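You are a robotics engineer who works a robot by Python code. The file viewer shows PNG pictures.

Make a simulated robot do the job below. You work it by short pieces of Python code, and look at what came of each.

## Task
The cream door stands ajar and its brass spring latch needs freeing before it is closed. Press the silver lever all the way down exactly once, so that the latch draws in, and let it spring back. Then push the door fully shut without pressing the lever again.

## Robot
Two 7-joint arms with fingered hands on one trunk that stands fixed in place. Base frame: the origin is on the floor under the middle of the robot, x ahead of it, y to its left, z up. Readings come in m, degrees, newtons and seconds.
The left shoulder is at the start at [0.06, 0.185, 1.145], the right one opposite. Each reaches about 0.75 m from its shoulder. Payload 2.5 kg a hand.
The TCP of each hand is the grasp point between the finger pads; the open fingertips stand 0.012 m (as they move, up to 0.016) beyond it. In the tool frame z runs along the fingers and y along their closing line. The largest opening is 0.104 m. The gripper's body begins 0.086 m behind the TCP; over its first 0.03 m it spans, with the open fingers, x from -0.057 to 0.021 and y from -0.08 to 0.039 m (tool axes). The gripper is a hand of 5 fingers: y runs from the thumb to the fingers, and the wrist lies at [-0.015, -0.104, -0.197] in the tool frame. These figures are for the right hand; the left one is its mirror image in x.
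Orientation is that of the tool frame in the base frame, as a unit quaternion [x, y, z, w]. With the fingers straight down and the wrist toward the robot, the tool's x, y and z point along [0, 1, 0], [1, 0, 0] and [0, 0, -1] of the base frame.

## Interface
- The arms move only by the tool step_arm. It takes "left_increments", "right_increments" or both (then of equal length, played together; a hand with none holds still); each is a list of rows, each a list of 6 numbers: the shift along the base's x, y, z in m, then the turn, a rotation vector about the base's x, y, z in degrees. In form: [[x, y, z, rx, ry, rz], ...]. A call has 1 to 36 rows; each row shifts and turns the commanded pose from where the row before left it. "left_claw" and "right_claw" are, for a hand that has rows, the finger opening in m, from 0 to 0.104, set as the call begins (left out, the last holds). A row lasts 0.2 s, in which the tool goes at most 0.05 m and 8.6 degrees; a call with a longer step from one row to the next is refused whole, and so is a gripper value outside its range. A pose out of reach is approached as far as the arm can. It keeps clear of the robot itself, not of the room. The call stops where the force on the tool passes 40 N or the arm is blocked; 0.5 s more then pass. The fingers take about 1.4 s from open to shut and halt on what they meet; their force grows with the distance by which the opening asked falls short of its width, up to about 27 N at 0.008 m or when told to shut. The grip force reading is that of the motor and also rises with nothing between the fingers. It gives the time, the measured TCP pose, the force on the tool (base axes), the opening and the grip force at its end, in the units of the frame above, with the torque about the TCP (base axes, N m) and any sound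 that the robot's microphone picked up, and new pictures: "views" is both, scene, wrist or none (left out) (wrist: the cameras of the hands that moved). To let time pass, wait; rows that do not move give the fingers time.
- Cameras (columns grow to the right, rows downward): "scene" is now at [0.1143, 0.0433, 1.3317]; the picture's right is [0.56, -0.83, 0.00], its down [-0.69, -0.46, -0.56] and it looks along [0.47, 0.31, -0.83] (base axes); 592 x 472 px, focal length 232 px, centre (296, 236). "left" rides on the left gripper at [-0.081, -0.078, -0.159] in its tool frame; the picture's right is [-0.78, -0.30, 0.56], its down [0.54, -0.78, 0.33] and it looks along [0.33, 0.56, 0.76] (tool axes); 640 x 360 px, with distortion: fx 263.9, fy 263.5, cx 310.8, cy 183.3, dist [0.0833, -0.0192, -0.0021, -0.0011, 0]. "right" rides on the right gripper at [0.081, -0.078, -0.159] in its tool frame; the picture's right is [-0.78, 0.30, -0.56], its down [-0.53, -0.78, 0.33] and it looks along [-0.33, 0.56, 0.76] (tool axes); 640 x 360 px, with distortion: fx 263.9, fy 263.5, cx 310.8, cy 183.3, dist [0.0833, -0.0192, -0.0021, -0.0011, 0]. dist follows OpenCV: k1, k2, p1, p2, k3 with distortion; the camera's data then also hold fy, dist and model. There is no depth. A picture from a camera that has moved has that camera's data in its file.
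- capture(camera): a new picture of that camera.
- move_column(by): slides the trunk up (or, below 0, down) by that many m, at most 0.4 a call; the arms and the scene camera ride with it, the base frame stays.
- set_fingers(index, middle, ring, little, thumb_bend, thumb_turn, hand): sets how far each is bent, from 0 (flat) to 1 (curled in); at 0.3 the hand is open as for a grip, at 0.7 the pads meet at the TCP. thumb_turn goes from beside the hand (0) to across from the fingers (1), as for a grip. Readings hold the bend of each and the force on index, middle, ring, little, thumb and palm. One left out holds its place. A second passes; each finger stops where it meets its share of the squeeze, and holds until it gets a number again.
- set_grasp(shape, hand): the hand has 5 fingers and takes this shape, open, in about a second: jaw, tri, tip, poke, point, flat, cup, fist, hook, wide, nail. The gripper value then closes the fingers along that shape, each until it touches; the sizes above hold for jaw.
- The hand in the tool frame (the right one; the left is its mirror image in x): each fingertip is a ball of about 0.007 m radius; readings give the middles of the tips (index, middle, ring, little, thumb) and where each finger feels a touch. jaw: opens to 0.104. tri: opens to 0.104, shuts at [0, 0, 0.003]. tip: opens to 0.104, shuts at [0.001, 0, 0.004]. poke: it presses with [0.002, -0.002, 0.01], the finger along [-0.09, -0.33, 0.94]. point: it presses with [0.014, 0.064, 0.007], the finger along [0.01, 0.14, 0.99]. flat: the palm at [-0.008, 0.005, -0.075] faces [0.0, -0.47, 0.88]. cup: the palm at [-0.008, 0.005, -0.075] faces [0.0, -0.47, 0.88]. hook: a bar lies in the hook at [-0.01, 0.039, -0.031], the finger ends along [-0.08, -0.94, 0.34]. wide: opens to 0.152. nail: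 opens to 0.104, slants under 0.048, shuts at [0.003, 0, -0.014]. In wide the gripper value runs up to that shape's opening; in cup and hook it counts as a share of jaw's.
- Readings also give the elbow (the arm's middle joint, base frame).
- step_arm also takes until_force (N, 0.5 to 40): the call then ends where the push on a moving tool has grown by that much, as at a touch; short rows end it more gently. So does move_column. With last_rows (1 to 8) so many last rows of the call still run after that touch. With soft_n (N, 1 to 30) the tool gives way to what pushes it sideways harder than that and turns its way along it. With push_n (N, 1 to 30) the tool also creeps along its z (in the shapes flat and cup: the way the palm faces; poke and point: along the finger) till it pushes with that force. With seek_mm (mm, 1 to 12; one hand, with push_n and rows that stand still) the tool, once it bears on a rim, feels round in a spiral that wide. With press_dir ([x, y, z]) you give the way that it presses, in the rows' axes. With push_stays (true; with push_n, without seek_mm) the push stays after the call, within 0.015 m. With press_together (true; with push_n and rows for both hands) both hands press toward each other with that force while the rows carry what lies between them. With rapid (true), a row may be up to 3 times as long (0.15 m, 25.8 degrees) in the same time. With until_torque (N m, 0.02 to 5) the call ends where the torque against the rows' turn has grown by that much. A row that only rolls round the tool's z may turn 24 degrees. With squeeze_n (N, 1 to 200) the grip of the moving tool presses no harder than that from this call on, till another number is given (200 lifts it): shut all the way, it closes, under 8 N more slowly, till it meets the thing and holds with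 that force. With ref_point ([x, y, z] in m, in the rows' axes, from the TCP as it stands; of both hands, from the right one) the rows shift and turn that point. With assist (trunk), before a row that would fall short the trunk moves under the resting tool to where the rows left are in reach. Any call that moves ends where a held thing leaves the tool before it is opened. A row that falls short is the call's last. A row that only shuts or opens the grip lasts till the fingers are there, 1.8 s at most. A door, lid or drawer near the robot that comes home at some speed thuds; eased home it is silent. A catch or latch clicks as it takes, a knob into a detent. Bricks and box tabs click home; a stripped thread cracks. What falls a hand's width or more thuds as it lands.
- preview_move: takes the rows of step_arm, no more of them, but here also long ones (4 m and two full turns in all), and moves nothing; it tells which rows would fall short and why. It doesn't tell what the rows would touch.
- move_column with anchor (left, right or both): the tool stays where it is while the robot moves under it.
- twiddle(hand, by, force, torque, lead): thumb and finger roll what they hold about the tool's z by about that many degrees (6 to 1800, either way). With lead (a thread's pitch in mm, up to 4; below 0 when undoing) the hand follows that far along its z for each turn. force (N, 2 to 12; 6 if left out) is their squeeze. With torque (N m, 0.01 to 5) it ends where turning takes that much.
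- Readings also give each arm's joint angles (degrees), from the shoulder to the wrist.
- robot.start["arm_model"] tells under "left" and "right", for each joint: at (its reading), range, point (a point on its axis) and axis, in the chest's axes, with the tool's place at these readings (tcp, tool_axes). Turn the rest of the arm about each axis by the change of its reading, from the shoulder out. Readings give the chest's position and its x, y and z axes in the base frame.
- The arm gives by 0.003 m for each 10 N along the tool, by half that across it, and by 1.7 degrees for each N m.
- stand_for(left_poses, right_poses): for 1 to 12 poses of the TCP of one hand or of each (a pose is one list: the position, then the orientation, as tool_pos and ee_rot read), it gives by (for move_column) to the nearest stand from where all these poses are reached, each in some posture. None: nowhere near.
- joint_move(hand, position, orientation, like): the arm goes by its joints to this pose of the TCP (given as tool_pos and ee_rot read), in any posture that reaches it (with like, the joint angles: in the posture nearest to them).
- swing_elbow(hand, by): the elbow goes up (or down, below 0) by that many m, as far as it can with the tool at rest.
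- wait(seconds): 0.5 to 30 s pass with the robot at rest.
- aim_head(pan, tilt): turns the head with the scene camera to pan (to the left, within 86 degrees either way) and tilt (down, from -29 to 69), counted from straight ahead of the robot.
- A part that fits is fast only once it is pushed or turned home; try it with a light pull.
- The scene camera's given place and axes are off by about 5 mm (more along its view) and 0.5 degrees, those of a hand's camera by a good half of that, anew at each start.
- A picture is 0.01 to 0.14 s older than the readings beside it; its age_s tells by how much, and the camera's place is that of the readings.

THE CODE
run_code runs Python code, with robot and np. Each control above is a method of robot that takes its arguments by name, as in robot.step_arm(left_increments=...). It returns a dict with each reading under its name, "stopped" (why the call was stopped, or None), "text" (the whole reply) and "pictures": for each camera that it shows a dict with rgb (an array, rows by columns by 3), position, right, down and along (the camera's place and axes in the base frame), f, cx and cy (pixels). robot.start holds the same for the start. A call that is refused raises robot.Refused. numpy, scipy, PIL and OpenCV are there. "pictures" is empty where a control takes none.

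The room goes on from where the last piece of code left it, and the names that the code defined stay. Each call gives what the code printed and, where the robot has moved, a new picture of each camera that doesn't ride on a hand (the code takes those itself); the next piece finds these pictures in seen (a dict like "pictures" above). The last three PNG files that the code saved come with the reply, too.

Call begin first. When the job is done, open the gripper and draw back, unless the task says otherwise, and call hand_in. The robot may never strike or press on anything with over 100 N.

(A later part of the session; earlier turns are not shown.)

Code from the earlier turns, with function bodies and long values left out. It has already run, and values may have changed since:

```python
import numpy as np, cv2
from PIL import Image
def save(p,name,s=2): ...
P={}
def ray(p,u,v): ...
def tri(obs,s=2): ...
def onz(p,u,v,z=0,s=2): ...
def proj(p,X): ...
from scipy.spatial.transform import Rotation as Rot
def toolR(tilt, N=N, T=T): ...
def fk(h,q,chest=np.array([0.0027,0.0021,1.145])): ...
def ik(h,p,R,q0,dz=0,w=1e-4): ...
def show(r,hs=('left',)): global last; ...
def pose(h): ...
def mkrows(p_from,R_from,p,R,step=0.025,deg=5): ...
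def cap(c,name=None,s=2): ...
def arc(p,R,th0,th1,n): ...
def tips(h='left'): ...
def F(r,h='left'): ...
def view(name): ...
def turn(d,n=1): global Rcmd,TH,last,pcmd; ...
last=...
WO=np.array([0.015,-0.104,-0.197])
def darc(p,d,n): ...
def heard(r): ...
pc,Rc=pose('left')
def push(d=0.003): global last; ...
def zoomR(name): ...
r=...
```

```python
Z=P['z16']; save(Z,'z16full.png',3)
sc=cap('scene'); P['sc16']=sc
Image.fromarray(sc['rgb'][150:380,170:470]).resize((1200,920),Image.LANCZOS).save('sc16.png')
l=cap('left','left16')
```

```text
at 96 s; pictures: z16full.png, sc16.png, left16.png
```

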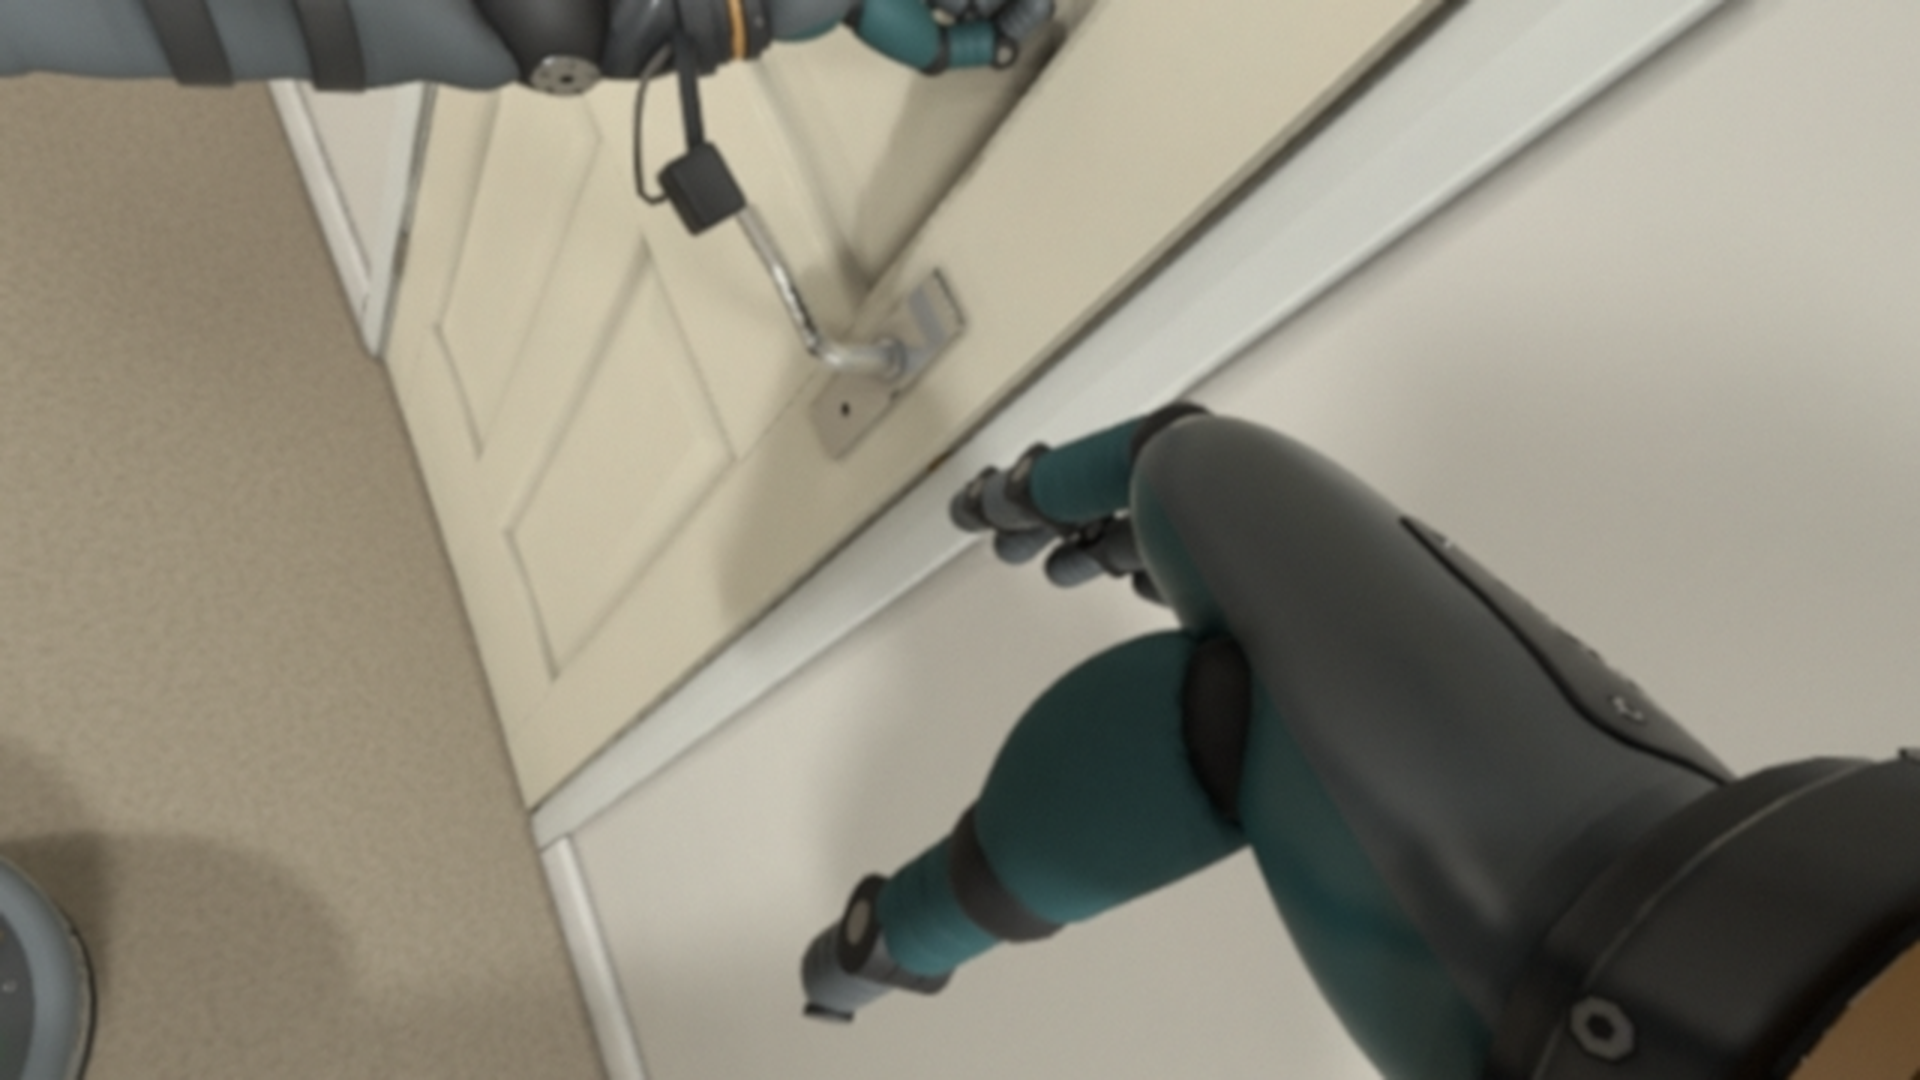

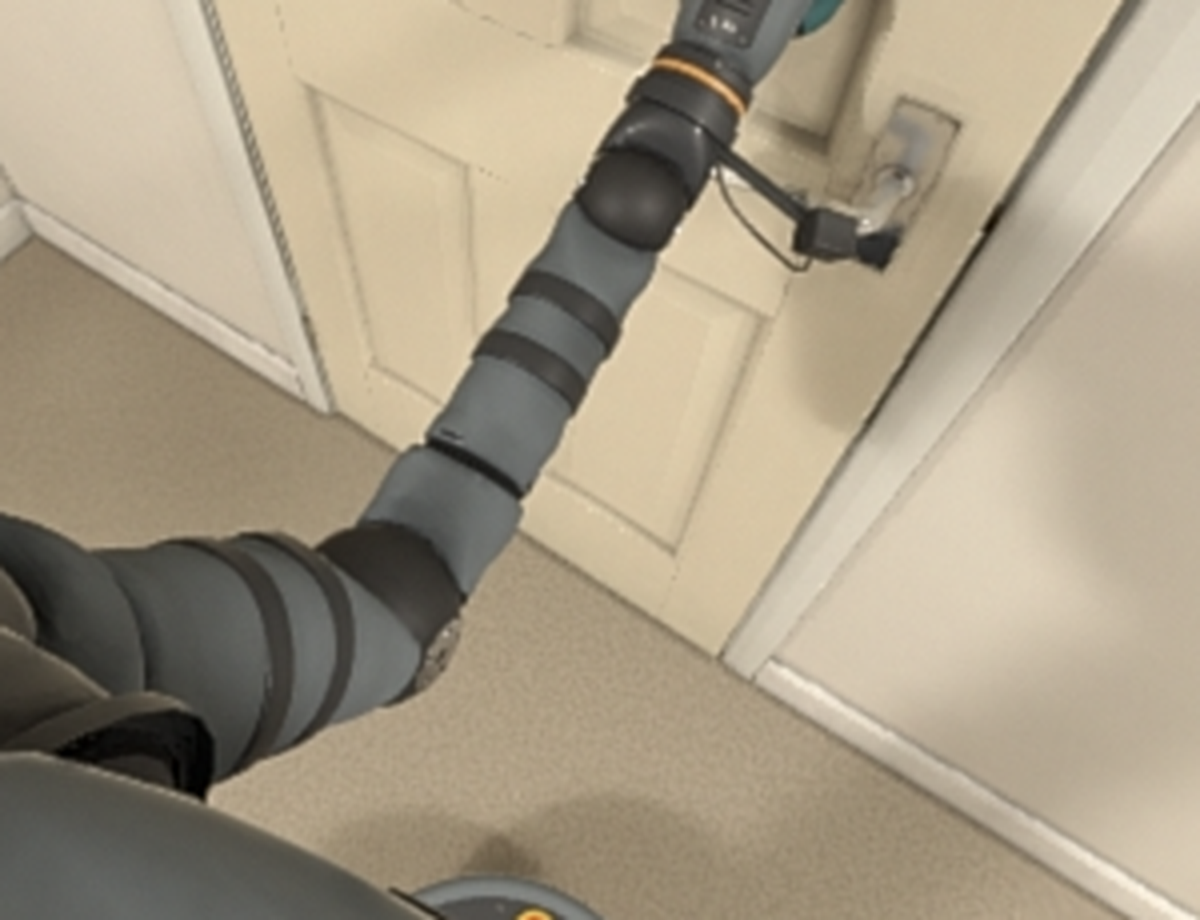

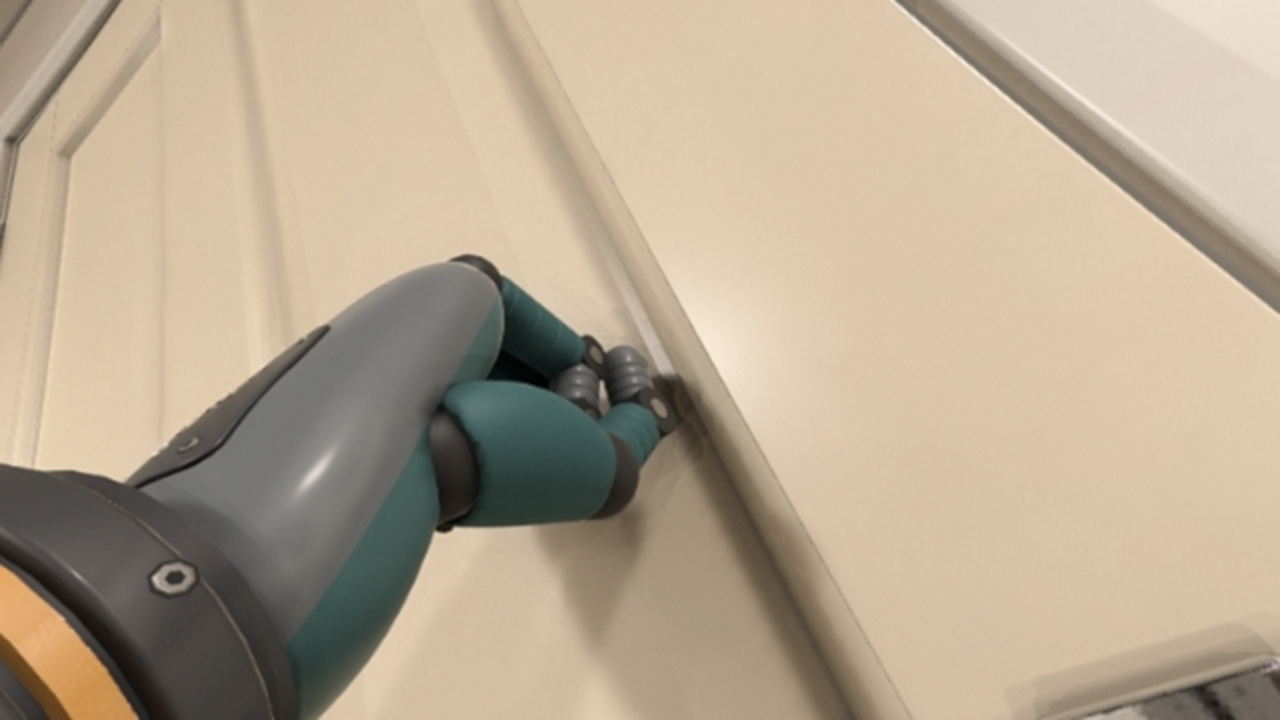

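```python
l=P['left16']
print('TR',tri([(Z,967/3,322/3),(sc,170+960/4,150+124/4),(l,1274/2,655/2)],1))
print('TL',tri([(Z,938/3,268/3),(sc,170+900/4,150+97/4)],1))
print('latch',tri([(Z,936/3,463/3),(sc,170+990/4,150+222/4)],1))
for nm,pts,z in [('door bottom',[(386,360),(440,530),(530,808)],0.008),('skirt L',[(272,85),(365,348)],0),('trim L',[(366,350),(378,358)],0),('trim R',[(530,816),(541,850)],0),('skirt R',[(543,852),(608,1078)],0)]:
    print(nm,[onz(Z,u,v,z,3)[:2] for u,v in pts])
for nm,pts,z in [('door bottom',[(338,410),(520,535),(718,657)],0.008),('skirt L',[(35,236),(305,402)],0),('trim L',[(310,404),(330,415)],0),('trim R',[(722,663),(752,681)],0),('skirt R',[(756,686),(1120,918)],0)]:
    print(nm,[onz(sc,170+u/4,150+v/4,z,1)[:2] for u,v in pts])
```

```text
TR (array([0.6342, 0.0509, 1.0831]), [0.0026, 0.0015, 0.0014])
TL (array([0.6349, 0.0898, 1.0841]), [0.0003, 0.0003])
latch (array([0.6447, 0.0032, 1.0101]), [0.0, 0.0])
door bottom [array([0.6637, 0.7907]), array([0.6545, 0.4726]), array([0.651 , 0.0111])]
skirt L [array([0.6491, 1.363 ]), array([0.6435, 0.8189])]
trim L [array([0.6439, 0.815 ]), array([0.6561, 0.8   ])]
trim R [array([0.6502, 0.0011]), array([ 0.6506, -0.0504])]
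skirt R [array([ 0.6522, -0.0542]), array([ 0.6484, -0.3649])]
door bottom [array([0.6594, 0.7764]), array([0.6416, 0.3644]), array([ 0.6447, -0.0044])]
skirt L [array([0.6348, 1.5822]), array([0.6415, 0.8423])]
trim L [array([0.6434, 0.8317]), array([0.6459, 0.7857])]
trim R [array([ 0.6427, -0.014 ]), array([ 0.6439, -0.0649])]
skirt R [array([ 0.6404, -0.0733]), array([ 0.6365, -0.6158])]
at 96 s; pictures: none, as the robot has not moved
```

```python
r=robot.step_arm(left_increments=[[0,0,-0.0015,0,0,0]]*2+[[0]*6]*3); last=r; print(r['left_tool_pos'],F(r),heard(r))
for i in range(14):
    r=push(0.002)
    if r['stopped'] or np.linalg.norm(F(r))>35 or heard(r): break
zoomR('z17')
```

```text
[0.649, 0.1582, 1.1763] [-29.26   0.39  -5.46] []
None [0.6498, 0.1593, 1.1772] [-31.49   0.71  -5.56] [0.0, 0.0, 0.0, 0.0, 31.9, 0.0] [0.86, 0.85] []
None [0.6509, 0.1591, 1.1777] [-33.79   0.68  -4.29] [0.0, 0.0, 0.0, 0.0, 33.9, 0.1] [0.86, 0.85] []
None [0.6514, 0.159, 1.1782] [-35.78   0.5   -5.  ] [0.0, 0.0, 0.1, 0.1, 36.4, 0.0] [0.86, 0.85] []
at 101 s; pictures: scene, z17.png
```

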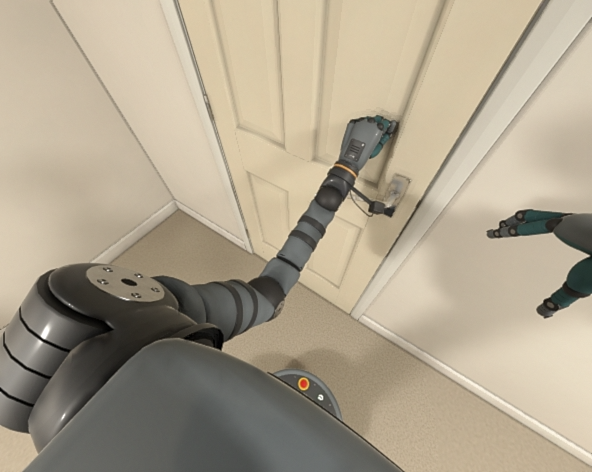

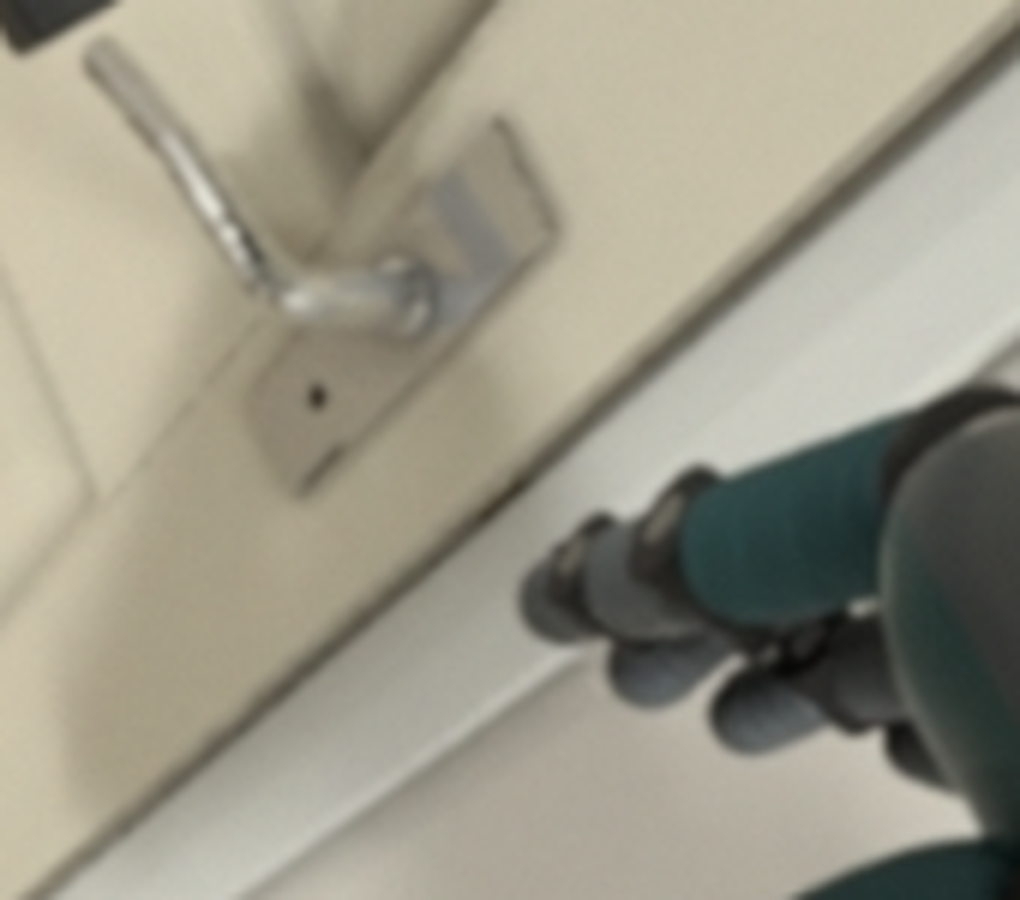

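```python
def lever_angle(p,u,v,xl):
    o,d=ray(p,u,v); X=o+d*(xl-o[0])/d[0]; return X
Z7=P['z17']
save(Z7,'z17full.png',3)
for xl in [0.588,0.592,0.596]:
    tp=lever_angle(Z7,230+95/6,70+50/6,xl+0.004); el=lever_angle(Z7,230+280/6,70+297/6,xl)
    d=tp-el; print(xl,tp.round(3),el.round(3),np.degrees(np.arctan2(-d[2],d[1])).round(1),np.linalg.norm(d).round(3))
p,R=pose('left'); print('cam',p+R.apply([-0.081,-0.078,-0.159]),'wrist',p+R.apply(WO),'low hand',p+R.apply([0,-0.052,-0.08]))
print(last['text'])
```

```text
0.588 [0.592 0.191 0.986] [0.588 0.074 1.018] 15.4 0.121
0.592 [0.596 0.196 0.982] [0.592 0.077 1.014] 15.4 0.123
0.596 [0.6   0.2   0.977] [0.596 0.08  1.01 ] 15.4 0.124
cam [0.4809522  0.08656811 1.117974  ] wrist [0.44508747 0.18454602 1.0967596 ] low hand [0.56623804 0.16338486 1.13539563]
time_s: 100.7
left_tool_pos: [0.6514, 0.159, 1.1782]
left_ee_rot: [0.541, 0.513, 0.461, 0.482]
left_contact_force: [-36.0, 0.8, -5.1]
left_mean force: [-35.78, 0.5, -5.0]
left_torque: [0.08, -0.74, -0.54]
left_grip_width: 0.0002
left_grasp_force: 0.0
left_shape: fist
left_bend: [1.0, 1.0, 1.0, 1.0, 0.86, 0.85]
left_finger forces: [0.0, 0.0, 0.1, 0.1, 36.4, 0.0]
left_fingertips: [[-0.0047, -0.0054, -0.0589], [0.0102, -0.0065, -0.0578], [0.0254, -0.009, -0.0639], [0.0368, -0.0099, -0.0664], [-0.0187, 0.0176, -0.0207]]
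left_touch: [-, -, -, -, [-0.0152, 0.0165, -0.0128]]
left_joint angles: [26.4, -2.3, 3.0, 75.2, 162.9, -19.5, -164.6]
left_elbow: [0.1972, 0.1744, 1.0617]
right_tool_pos: [0.4074, -0.1401, 1.1761]
right_ee_rot: [0.395, 0.916, 0.065, 0.025]
right_contact_force: [0.1, 0.5, -0.1]
right_mean force: [-0.27, 0.37, 0.01]
right_torque: [0.03, -0.05, 0.01]
right_grip_width: 0.1034
right_grasp_force: 0.0
right_shape: jaw
right_bend: [0.3, 0.3, 0.3, 0.3, 0.3, 0.97]
right_finger forces: [0.0, 0.0, 0.0, 0.0, 0.0, 0.0]
right_fingertips: [[0.0062, 0.0579, 0.0026], [-0.0106, 0.0582, 0.0041], [-0.0283, 0.0588, -0.0004], [-0.0428, 0.057, -0.0189], [-0.0001, -0.0587, 0.0022]]
right_joint angles: [98.3, 70.3, -85.1, 123.1, -88.9, 55.1, -167.6]
right_elbow: [0.1698, -0.4301, 1.314]
left joints allow a turn about the tool's z of: [310.0, -10.0]
trunk travel left (down, up): [-0.849, 0.001]
chest position: [-0.0077, -0.0005, 1.2949]
chest axes: [[1.0, 0.0002, 0.0061], [-0.0002, 1.0, 0.0006], [-0.0061, -0.0006, 1.0]]
head pan, tilt: [33.9, 55.6]
at 101 s; pictures: z17full.png
```

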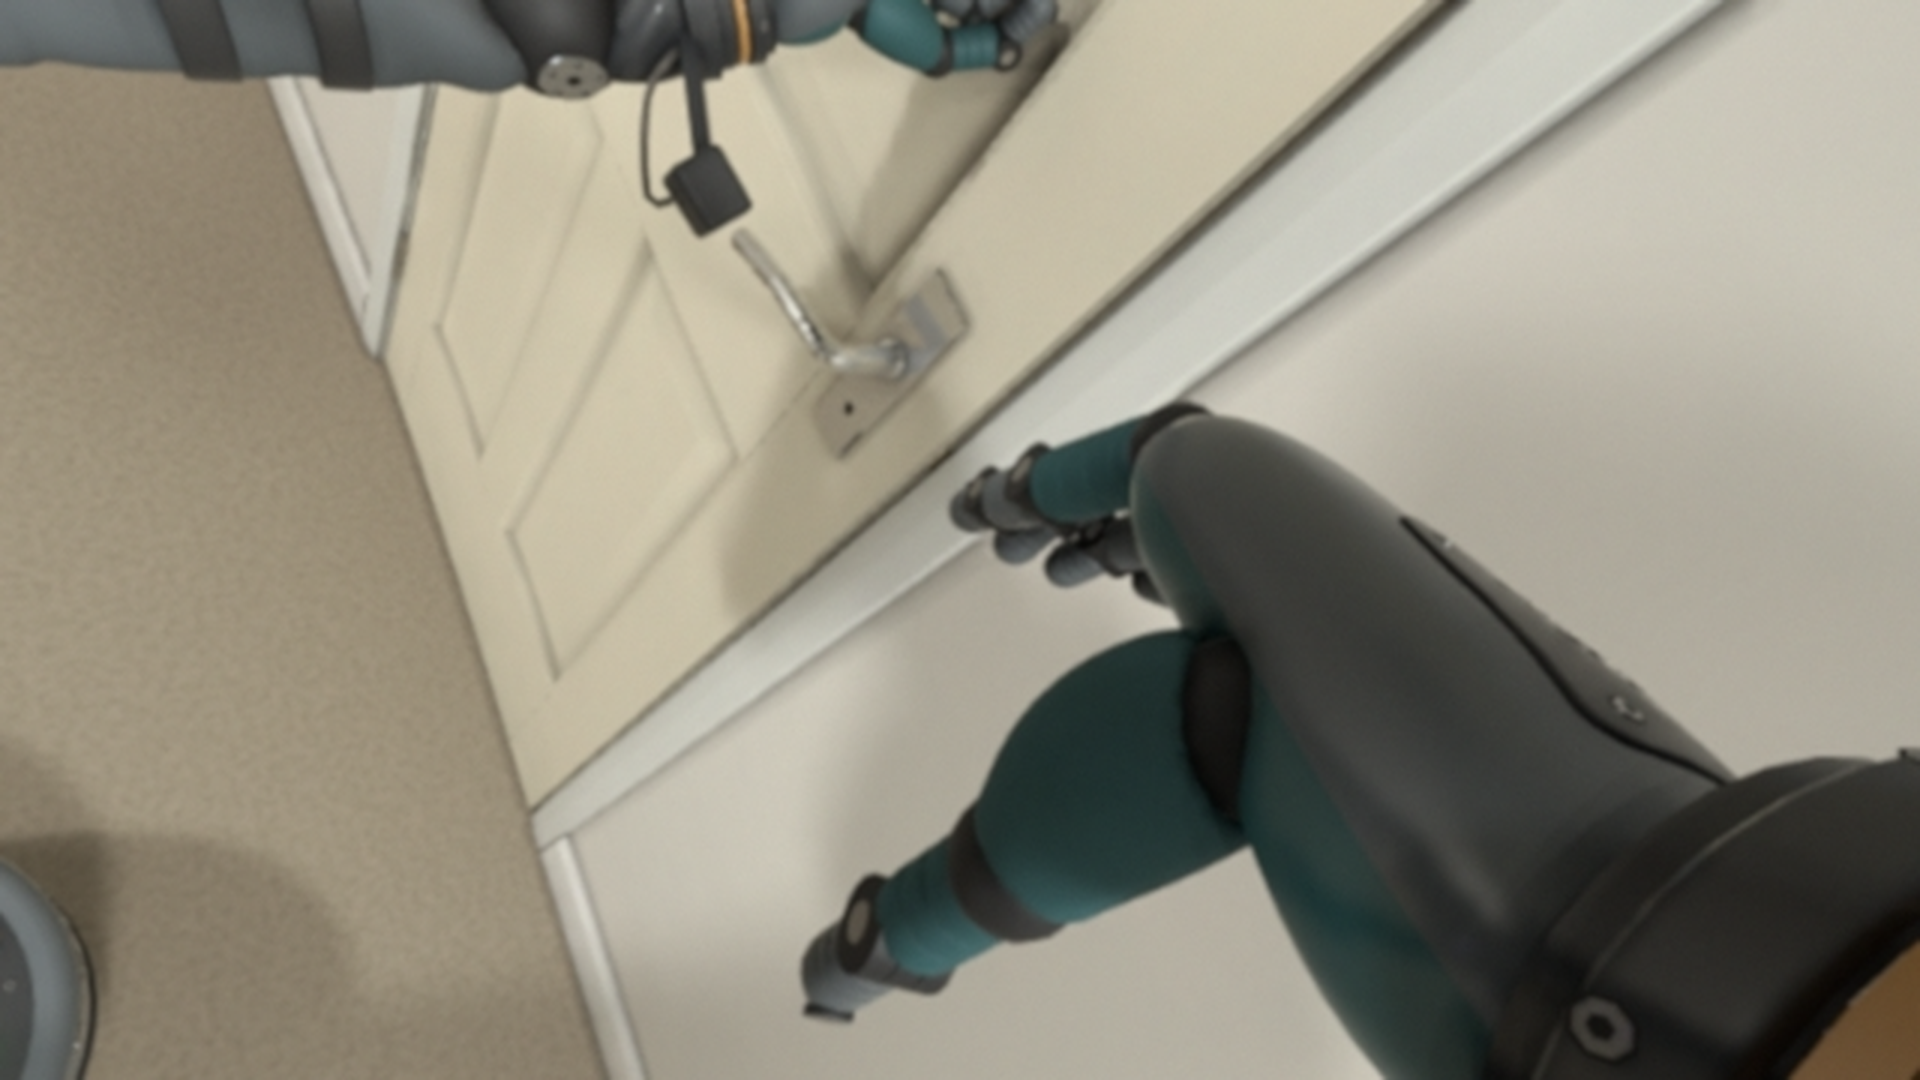

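```python
r=push(-0.003)
print(robot.preview_move(left_increments=[[0.01,0,0,0,0,0]]*4)['text'])
pr,Rrr=pose('right')
X=np.array([1.,0,0])
Rt=toolR(80,X)
wv=np.array([0.46,-0.12,1.30]); Rm=Rot.from_euler('z',15,degrees=True)*toolR(45,X)
pt=np.array([0.56,0.06,1.37])
rowsR=mkrows(pr,Rrr,wv,Rm,0.025,5)+mkrows(wv,Rm,pt,Rt,0.025,5)
print(len(rowsR))
print(robot.preview_move(right_increments=rowsR+[[0.03,0,0,0,0,0]]*5)['text'])
zoomR('z18')
```

```text
None [0.651, 0.1593, 1.179] [-32.8    0.48  -4.01] [0.0, 0.0, 0.0, 0.0, 32.2, 0.1] [0.85, 0.85] []
every row is in reach
left fingertips at the last pose, as now bent (base frame): [[0.648, 0.156, 1.178], [0.648, 0.171, 1.176], [0.643, 0.186, 1.174], [0.64, 0.198, 1.175], [0.687, 0.141, 1.196]]
19
right hand would fall short: row 13, 14, 15, 16, 23 (row 13: joint 5 at its end (1 is at the shoulder); short by 0.021 m and 4.0 degrees; another posture of the arm reaches the last pose; with assist the robot looks for a place from which the rows are in reach)
right fingertips at the last pose, as now bent (base frame): [[0.728, 0.066, 1.426], [0.73, 0.049, 1.426], [0.726, 0.032, 1.427], [0.707, 0.017, 1.428], [0.707, 0.06, 1.311]]
at 102 s; pictures: scene, z18.png
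```

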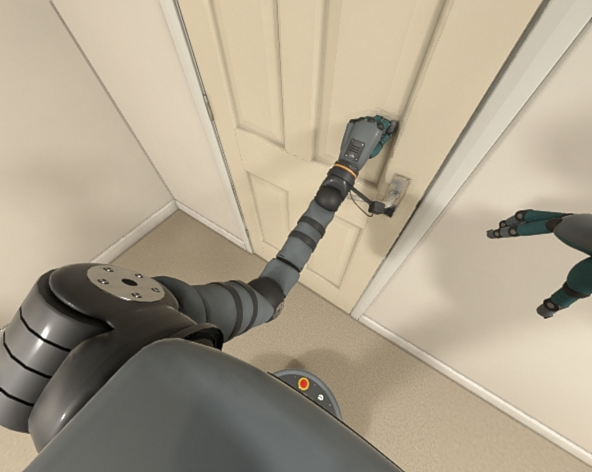

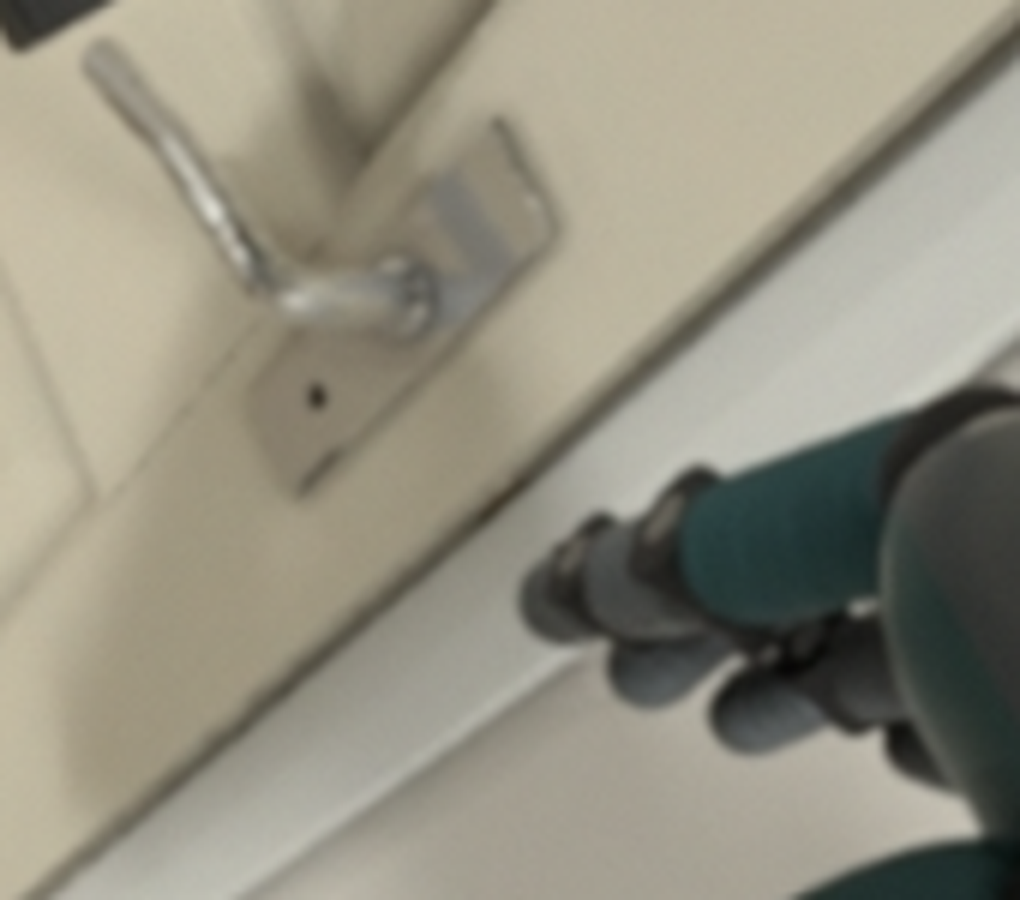

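```python
r=push(-0.003)
import itertools
good=[]
for tilt,yaw,roll,z in itertools.product([60,72],[0,15],[0,-25,25],[1.33]):
    Rt=Rot.from_euler('z',yaw,degrees=True)*toolR(tilt,X)*Rot.from_euler('z',roll,degrees=True)
    pt=np.array([0.56,0.06,z])
    wv=np.array([0.46,-0.12,1.28]); 
    rv=(Rt*Rrr.inv()).as_rotvec(); Rm=Rot.from_rotvec(rv*0.5)*Rrr
    rowsR=mkrows(pr,Rrr,wv,Rm,0.025,5)+mkrows(wv,Rm,pt,Rt,0.025,5)
    t=robot.preview_move(right_increments=rowsR+[[0.03,0,0,0,0,0]]*5)['text'].split('\n')[0]
    print(tilt,yaw,roll,z,len(rowsR),t[:130])
```

```text
None [0.6508, 0.1593, 1.1792] [-26.92   0.36  -2.39] [0.0, 0.0, 0.0, 0.1, 26.2, 0.1] [0.85, 0.85] []
60 0 0 1.33 16 every row is in reach
60 0 -25 1.33 15 every row is in reach
60 0 25 1.33 18 every row is in reach
60 15 0 1.33 15 right hand would fall short: row 13, 14, 15, 16, 18 (row 13: joint 5 at its end (1 is at the shoulder); short by 0.022 m and 3.0 d
60 15 -25 1.33 15 right hand would fall short: row 15 (row 15: joint 5 at its end (1 is at the shoulder); short by 0.021 m and 3.0 degrees; another 
60 15 25 1.33 17 every row is in reach
72 0 0 1.33 17 right hand would fall short: row 12, 13, 14 (row 12: joint 5 at its end (1 is at the shoulder); short by 0.019 m and 4.0 degrees; 
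72 0 -25 1.33 16 right hand would fall short: row 12, 13, 14, 15, 16 (row 12: joint 5 at its end (1 is at the shoulder); short by 0.021 m and 4.0 d
72 0 25 1.33 18 every row is in reach
72 15 0 1.33 16 right hand would fall short: row 11, 12, 13, 14, 15, 16 (row 11: joint 5 at its end (1 is at the shoulder); short by 0.006 m and 1
72 15 -25 1.33 16 right hand would fall short: row 14, 15, 16 (row 14: joint 5, 7 at its end (1 is at the shoulder); short by 0.017 m and 3.0 degree
72 15 25 1.33 18 right hand would fall short: row 13, 14, 15, 16, 17, 18 (row 13: joint 5 at its end (1 is at the shoulder); short by 0.024 m and 5
at 103 s; pictures: scene
```

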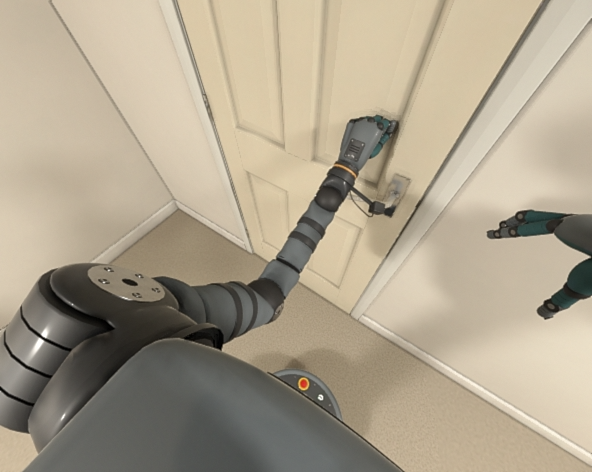

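```python
r=robot.set_grasp(shape='fist',hand='right'); show(r,('left','right'))
pr,Rrr=pose('right')
Rt=toolR(60,X); pt=np.array([0.58,0.072,1.33]); wv=np.array([0.46,-0.12,1.28])
rv=(Rt*Rrr.inv()).as_rotvec(); Rm=Rot.from_rotvec(rv*0.5)*Rrr
rowsR=mkrows(pr,Rrr,wv,Rm,0.015,3)+mkrows(wv,Rm,pt,Rt,0.015,3)
t=robot.preview_move(right_increments=rowsR+[[0.03,0,0,0,0,0]]*4)['text'];print(len(rowsR),t)
if t.startswith('every') and len(rowsR)<=36:
    r=robot.step_arm(right_increments=rowsR); show(r,('left','right')); print(heard(r),r['chest position'])
    cap('right','right19')
```

```text
t 105.0 stopped None []
left pos [0.6514, 0.1597, 1.179] rot [0.54, 0.516, 0.461, 0.479] F [-24.9, 1.3, -2.3] Tq [0.05, -0.48, -0.38] ff [0.0, 0.1, 0.0, 0.0, 24.6, 0.0] q [25.6, -2.5, 3.0, 77.4, 162.5, -17.9, -164.5] elb [0.1917, 0.1737, 1.0621]
right pos [0.4095, -0.1415, 1.1763] rot [0.395, 0.916, 0.064, 0.025] F [0.3, 0.6, -0.7] Tq [-0.01, 0.02, 0.02] ff [0.0, 0.0, 0.0, 0.1, 0.0, 0.1] q [98.5, 70.7, -85.0, 123.8, -89.0, 55.2, -167.2] elb [0.1651, -0.4346, 1.3122]
28 every row is in reach
right fingertips at the last pose, as now bent (base frame): [[0.654, 0.079, 1.35], [0.653, 0.064, 1.349], [0.647, 0.048, 1.348], [0.646, 0.037, 1.349], [0.696, 0.094, 1.356]]
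t 111.1 stopped None []
left pos [0.6512, 0.1598, 1.1789] rot [0.54, 0.516, 0.461, 0.479] F [-23.6, -1.5, -2.4] Tq [0.11, -0.5, -0.36] ff [0.0, 0.0, 0.0, 0.0, 23.4, 0.0] q [25.4, -2.6, 2.8, 77.9, 162.4, -17.6, -164.5] elb [0.1951, 0.1738, 1.0591]
right pos [0.5793, 0.0753, 1.3316] rot [0.613, 0.612, 0.355, 0.353] F [0.4, 0.1, 0.7] Tq [-0.04, 0.03, -0.03] ff [0.0, 0.0, 0.0, 0.1, 0.1, 0.0] q [115.3, 3.6, -108.7, 93.7, -163.7, 84.4, -71.9] elb [0.3072, -0.1842, 1.4055]
[] [-0.003, 0.0004, 1.2935]
at 111 s; pictures: scene, right19.png
```

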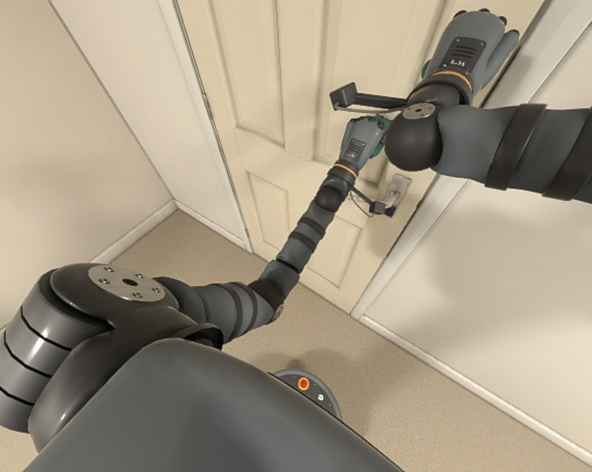

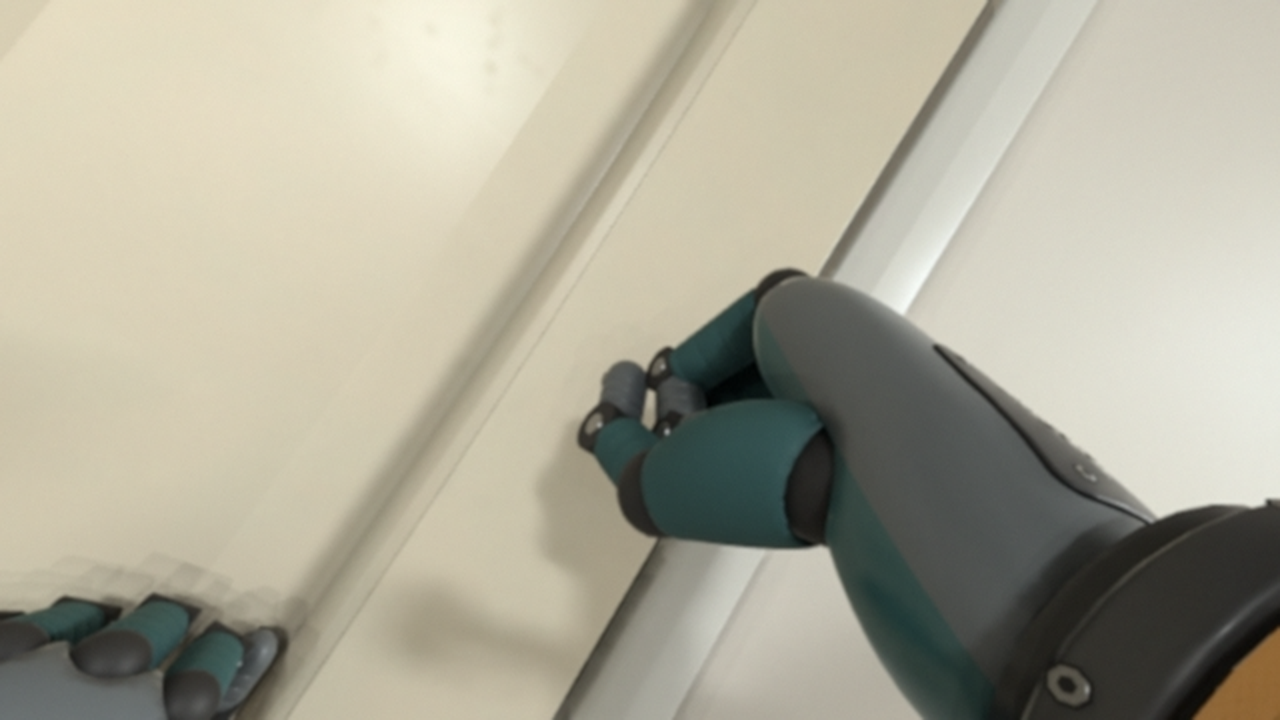

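```python
def push2(dl,dr):
    global last
    kw={}
    if dl: kw['left_increments']=[[dl/2,0,0,0,0,0]]*2+[[0]*6]*3
    if dr: kw['right_increments']=[[dr/2,0,0,0,0,0]]*2+[[0]*6]*3
    r=robot.step_arm(**kw); last=r
    print(r['stopped'],'L',r['left_tool_pos'][0],F(r).round(1),'R',r['right_tool_pos'][0],F(r,'right').round(1),r['right_finger forces'],'chest',r['chest position'][0],heard(r)); return r
r=robot.step_arm(right_increments=[[0.005,-0.0004,0,0,0,0]]*8+[[0]*6]*3); last=r; print(r['right_tool_pos'],F(r,'right'),F(r))
for i in range(16):
    r=push2(0,0.003)
    if r['stopped'] or np.linalg.norm(F(r,'right'))>19 or heard(r): break
print(r.get('right_touch'))
cap('right','right20')
```

```text
[0.6239, 0.0711, 1.3278] [-0.01 -0.05  0.02] [-24.8   -1.33  -2.24]
None L 0.6513 [-24.4  -1.5  -2.8] R 0.626 [ 0.  -0.5  0.1] [0.0, 0.1, 0.0, 0.1, 0.0, 0.0] chest -0.002 []
None L 0.6515 [-24.8  -0.4  -2.6] R 0.63 [0.4 0.  0.3] [0.0, 0.0, 0.0, 0.0, 0.0, 0.0] chest -0.0019 []
None L 0.6514 [-24.5  -1.6  -3.1] R 0.6331 [0.  0.4 0.2] [0.0, 0.1, 0.0, 0.0, 0.1, 0.0] chest -0.0019 []
None L 0.6514 [-24.7  -1.3  -2.2] R 0.6362 [ 0.4 -0.1 -0.1] [0.0, 0.0, 0.0, 0.0, 0.0, 0.0] chest -0.0019 []
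None L 0.6514 [-23.3  -1.4  -2.7] R 0.6374 [-2.7 -0.4 -0.8] [0.0, 0.0, 0.1, 0.0, 3.4, 0.0] chest -0.0036 []
None L 0.6514 [-21.8  -1.2  -2.4] R 0.6378 [-7.9 -1.4 -1.6] [0.1, 0.0, 0.0, 0.0, 8.2, 0.1] chest -0.0044 []
None L 0.6514 [-20.3  -0.4  -2.1] R 0.6381 [-14.5  -3.1  -2.4] [0.1, 0.0, 0.0, 0.0, 15.5, 0.0] chest -0.0059 []
None L 0.6528 [-17.   -0.6  -1.4] R 0.6399 [-21.2  -3.6  -4. ] [0.1, 0.0, 0.0, 0.1, 21.4, 0.0] chest -0.0078 []
[None, None, None, None, [0.0152, 0.0242, -0.0136]]
at 124 s; pictures: scene, right20.png
```

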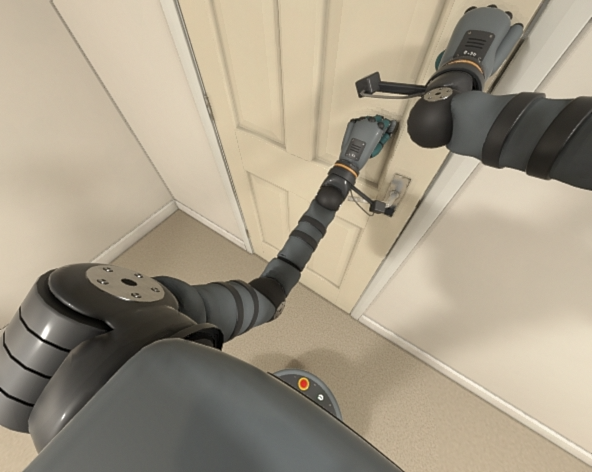

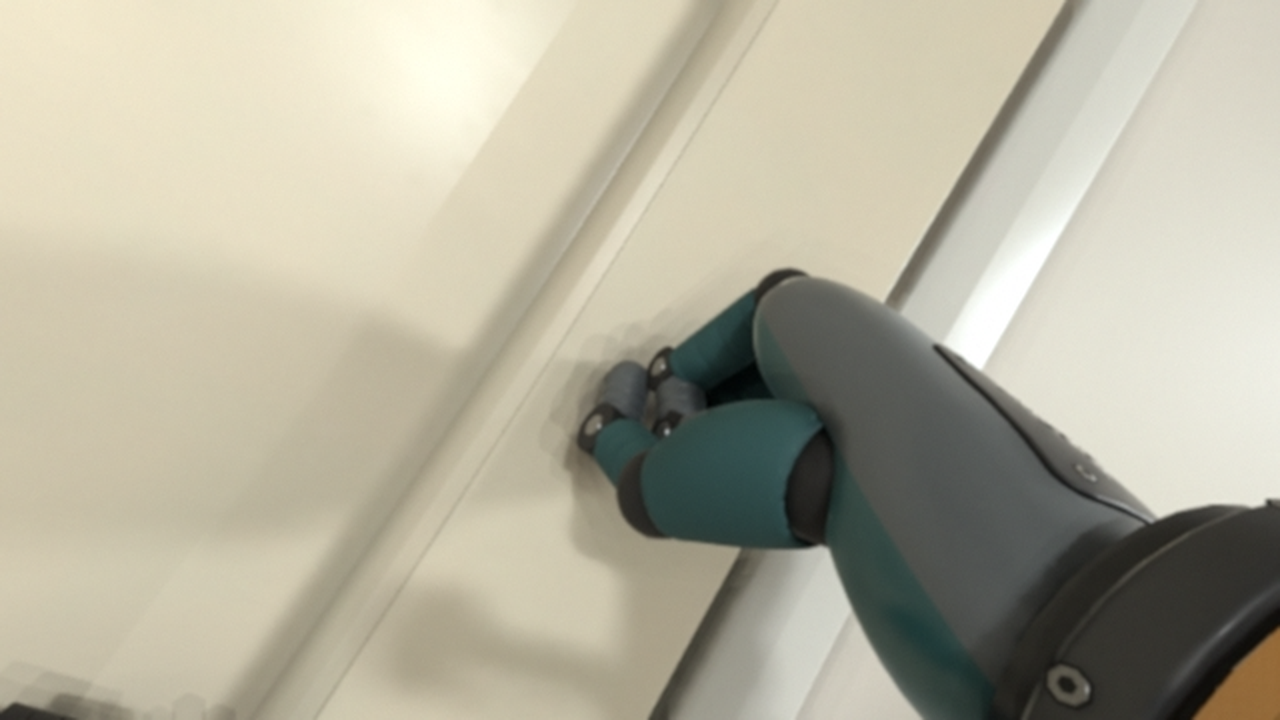

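```python
for i in range(14):
    fl,fr=-F(last)[0],-F(last,'right')[0]
    dl=0.002+np.clip((fr-fl-2)*0.0002,-0.0008,0.0008); dr=0.004-dl
    r=push2(dl,dr)
    if r['stopped'] or max(np.linalg.norm(F(r,'right')),np.linalg.norm(F(r)))>31 or heard(r): break
def zoomS(name):
    p=cap('scene');P[name]=p
    Image.fromarray(p['rgb'][130:340,300:500]).resize((1000,1050),Image.LANCZOS).save(name+'.png')
zoomS('s21');cap('right','right21');cap('left','left21')
```

```text
None L 0.6529 [-19.9  -0.2  -3.4] R 0.6417 [-21.9  -4.6  -4.5] [0.1, 0.0, 0.0, 0.0, 22.1, 0.0] chest -0.0092 []
None L 0.6552 [-23.1  -0.2  -3.8] R 0.6436 [-22.6  -5.3  -4.5] [0.0, 0.0, 0.0, 0.0, 21.1, 0.0] chest -0.0097 []
None L 0.6618 [-13.4  -0.9  -0.9] R 0.6515 [-12.1  -0.9  -0.6] [0.1, 0.0, 0.0, 0.0, 9.7, 0.0] chest -0.0017 ['heard: click, thud']
at 128 s; pictures: scene, s21.png, right21.png, left21.png
```

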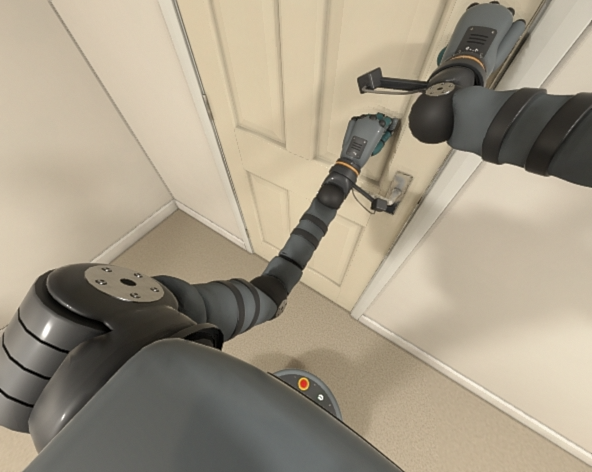

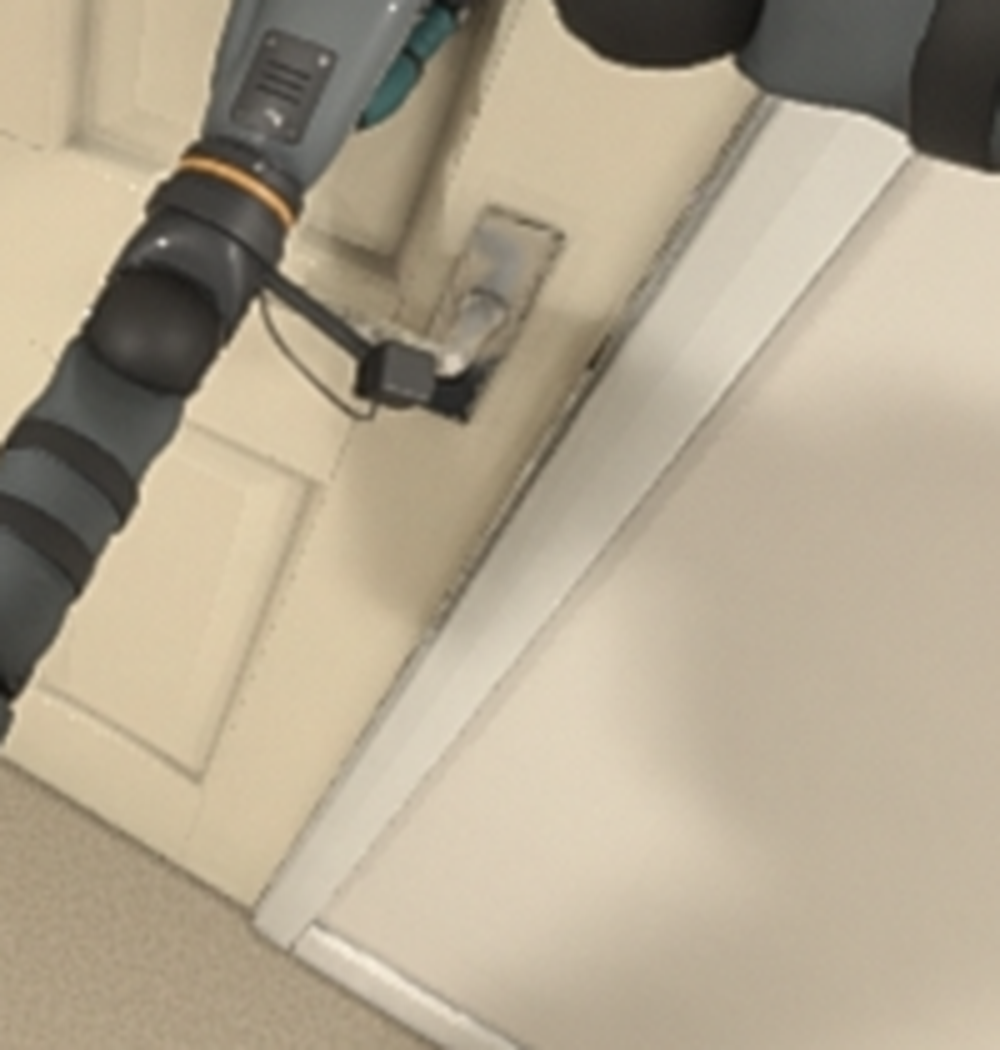

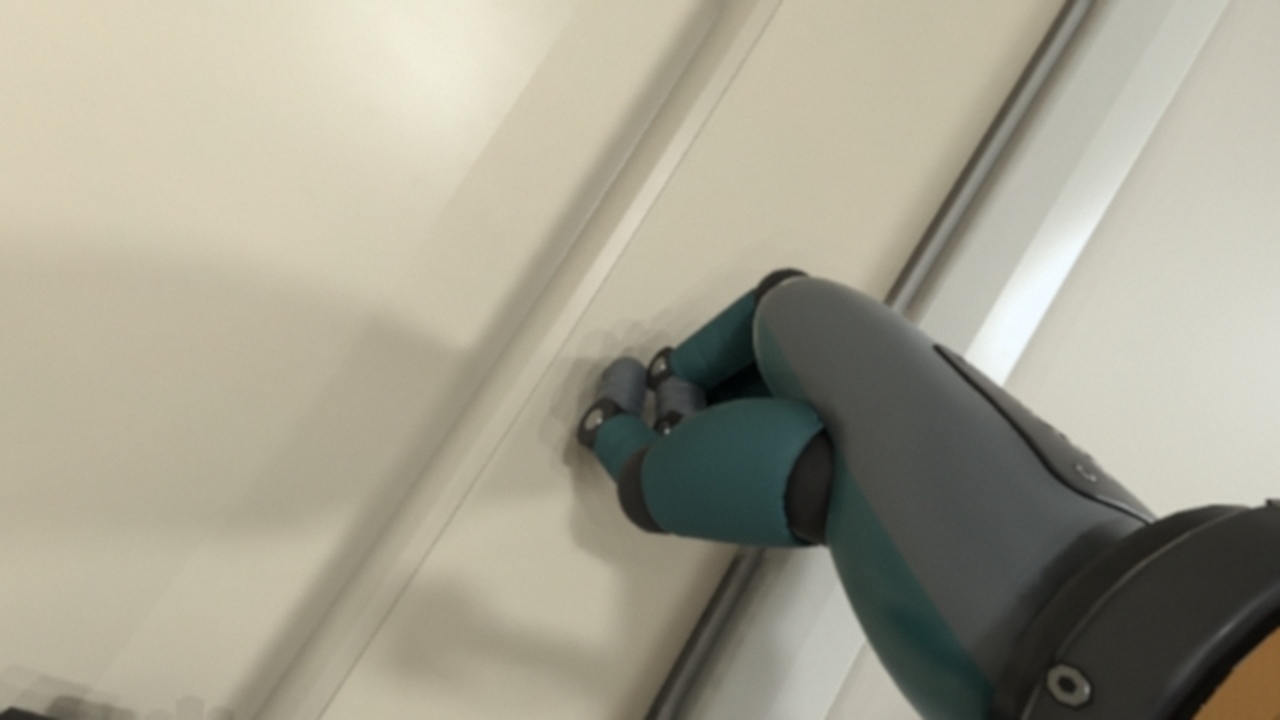

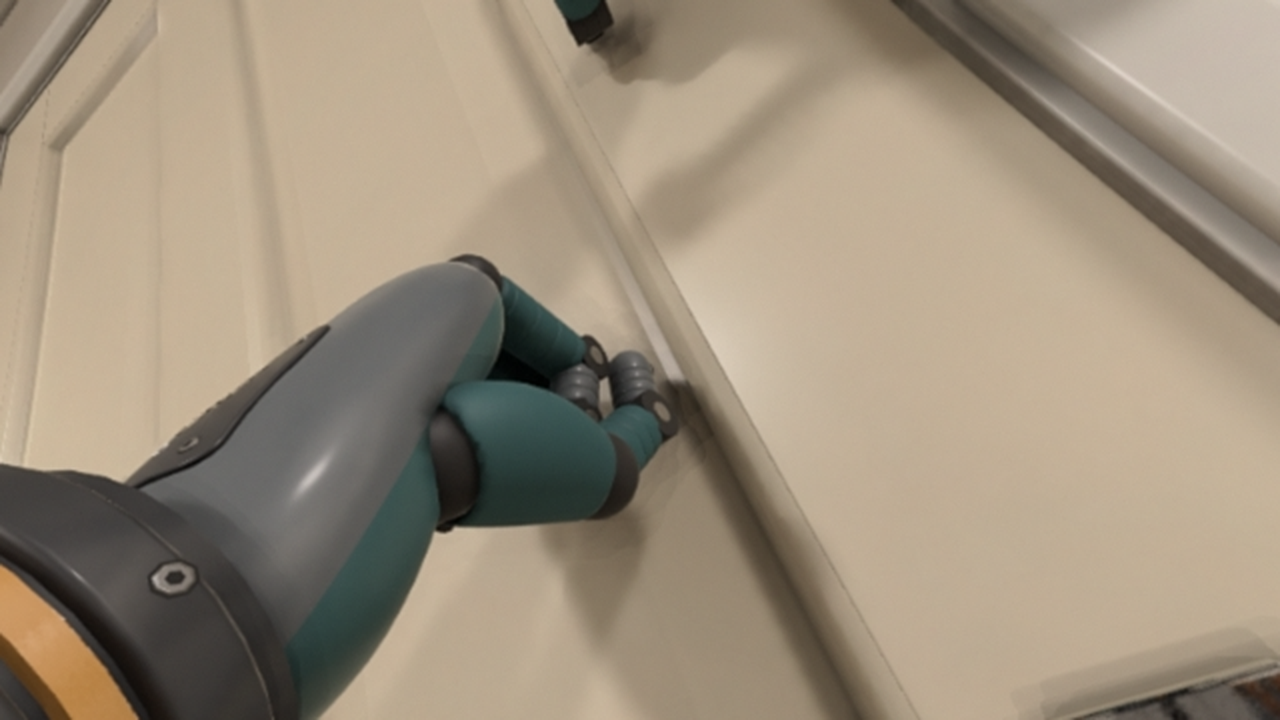

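```python
r=robot.wait(seconds=1); last=r; print(r['left_tool_pos'],F(r),r['right_tool_pos'],F(r,'right'),heard(r))
for i in range(2):
    r=push2(0.002,0.002)
    if r['stopped']: break
```

```text
[0.662, 0.1598, 1.1788] [-11.51  -1.43  -0.93] [0.6515, 0.0734, 1.3281] [-9.69  0.17  0.88] []
None L 0.6628 [-12.9  -1.2  -1.6] R 0.6519 [-10.2   0.1   0.1] [0.0, 0.0, 0.1, 0.0, 10.6, 0.0] chest -0.0028 []
None L 0.6632 [-14.4  -1.1  -2.2] R 0.6521 [-13.5  -0.4  -0.6] [0.1, 0.0, 0.1, 0.0, 14.2, 0.0] chest -0.0048 []
at 131 s; pictures: scene
```

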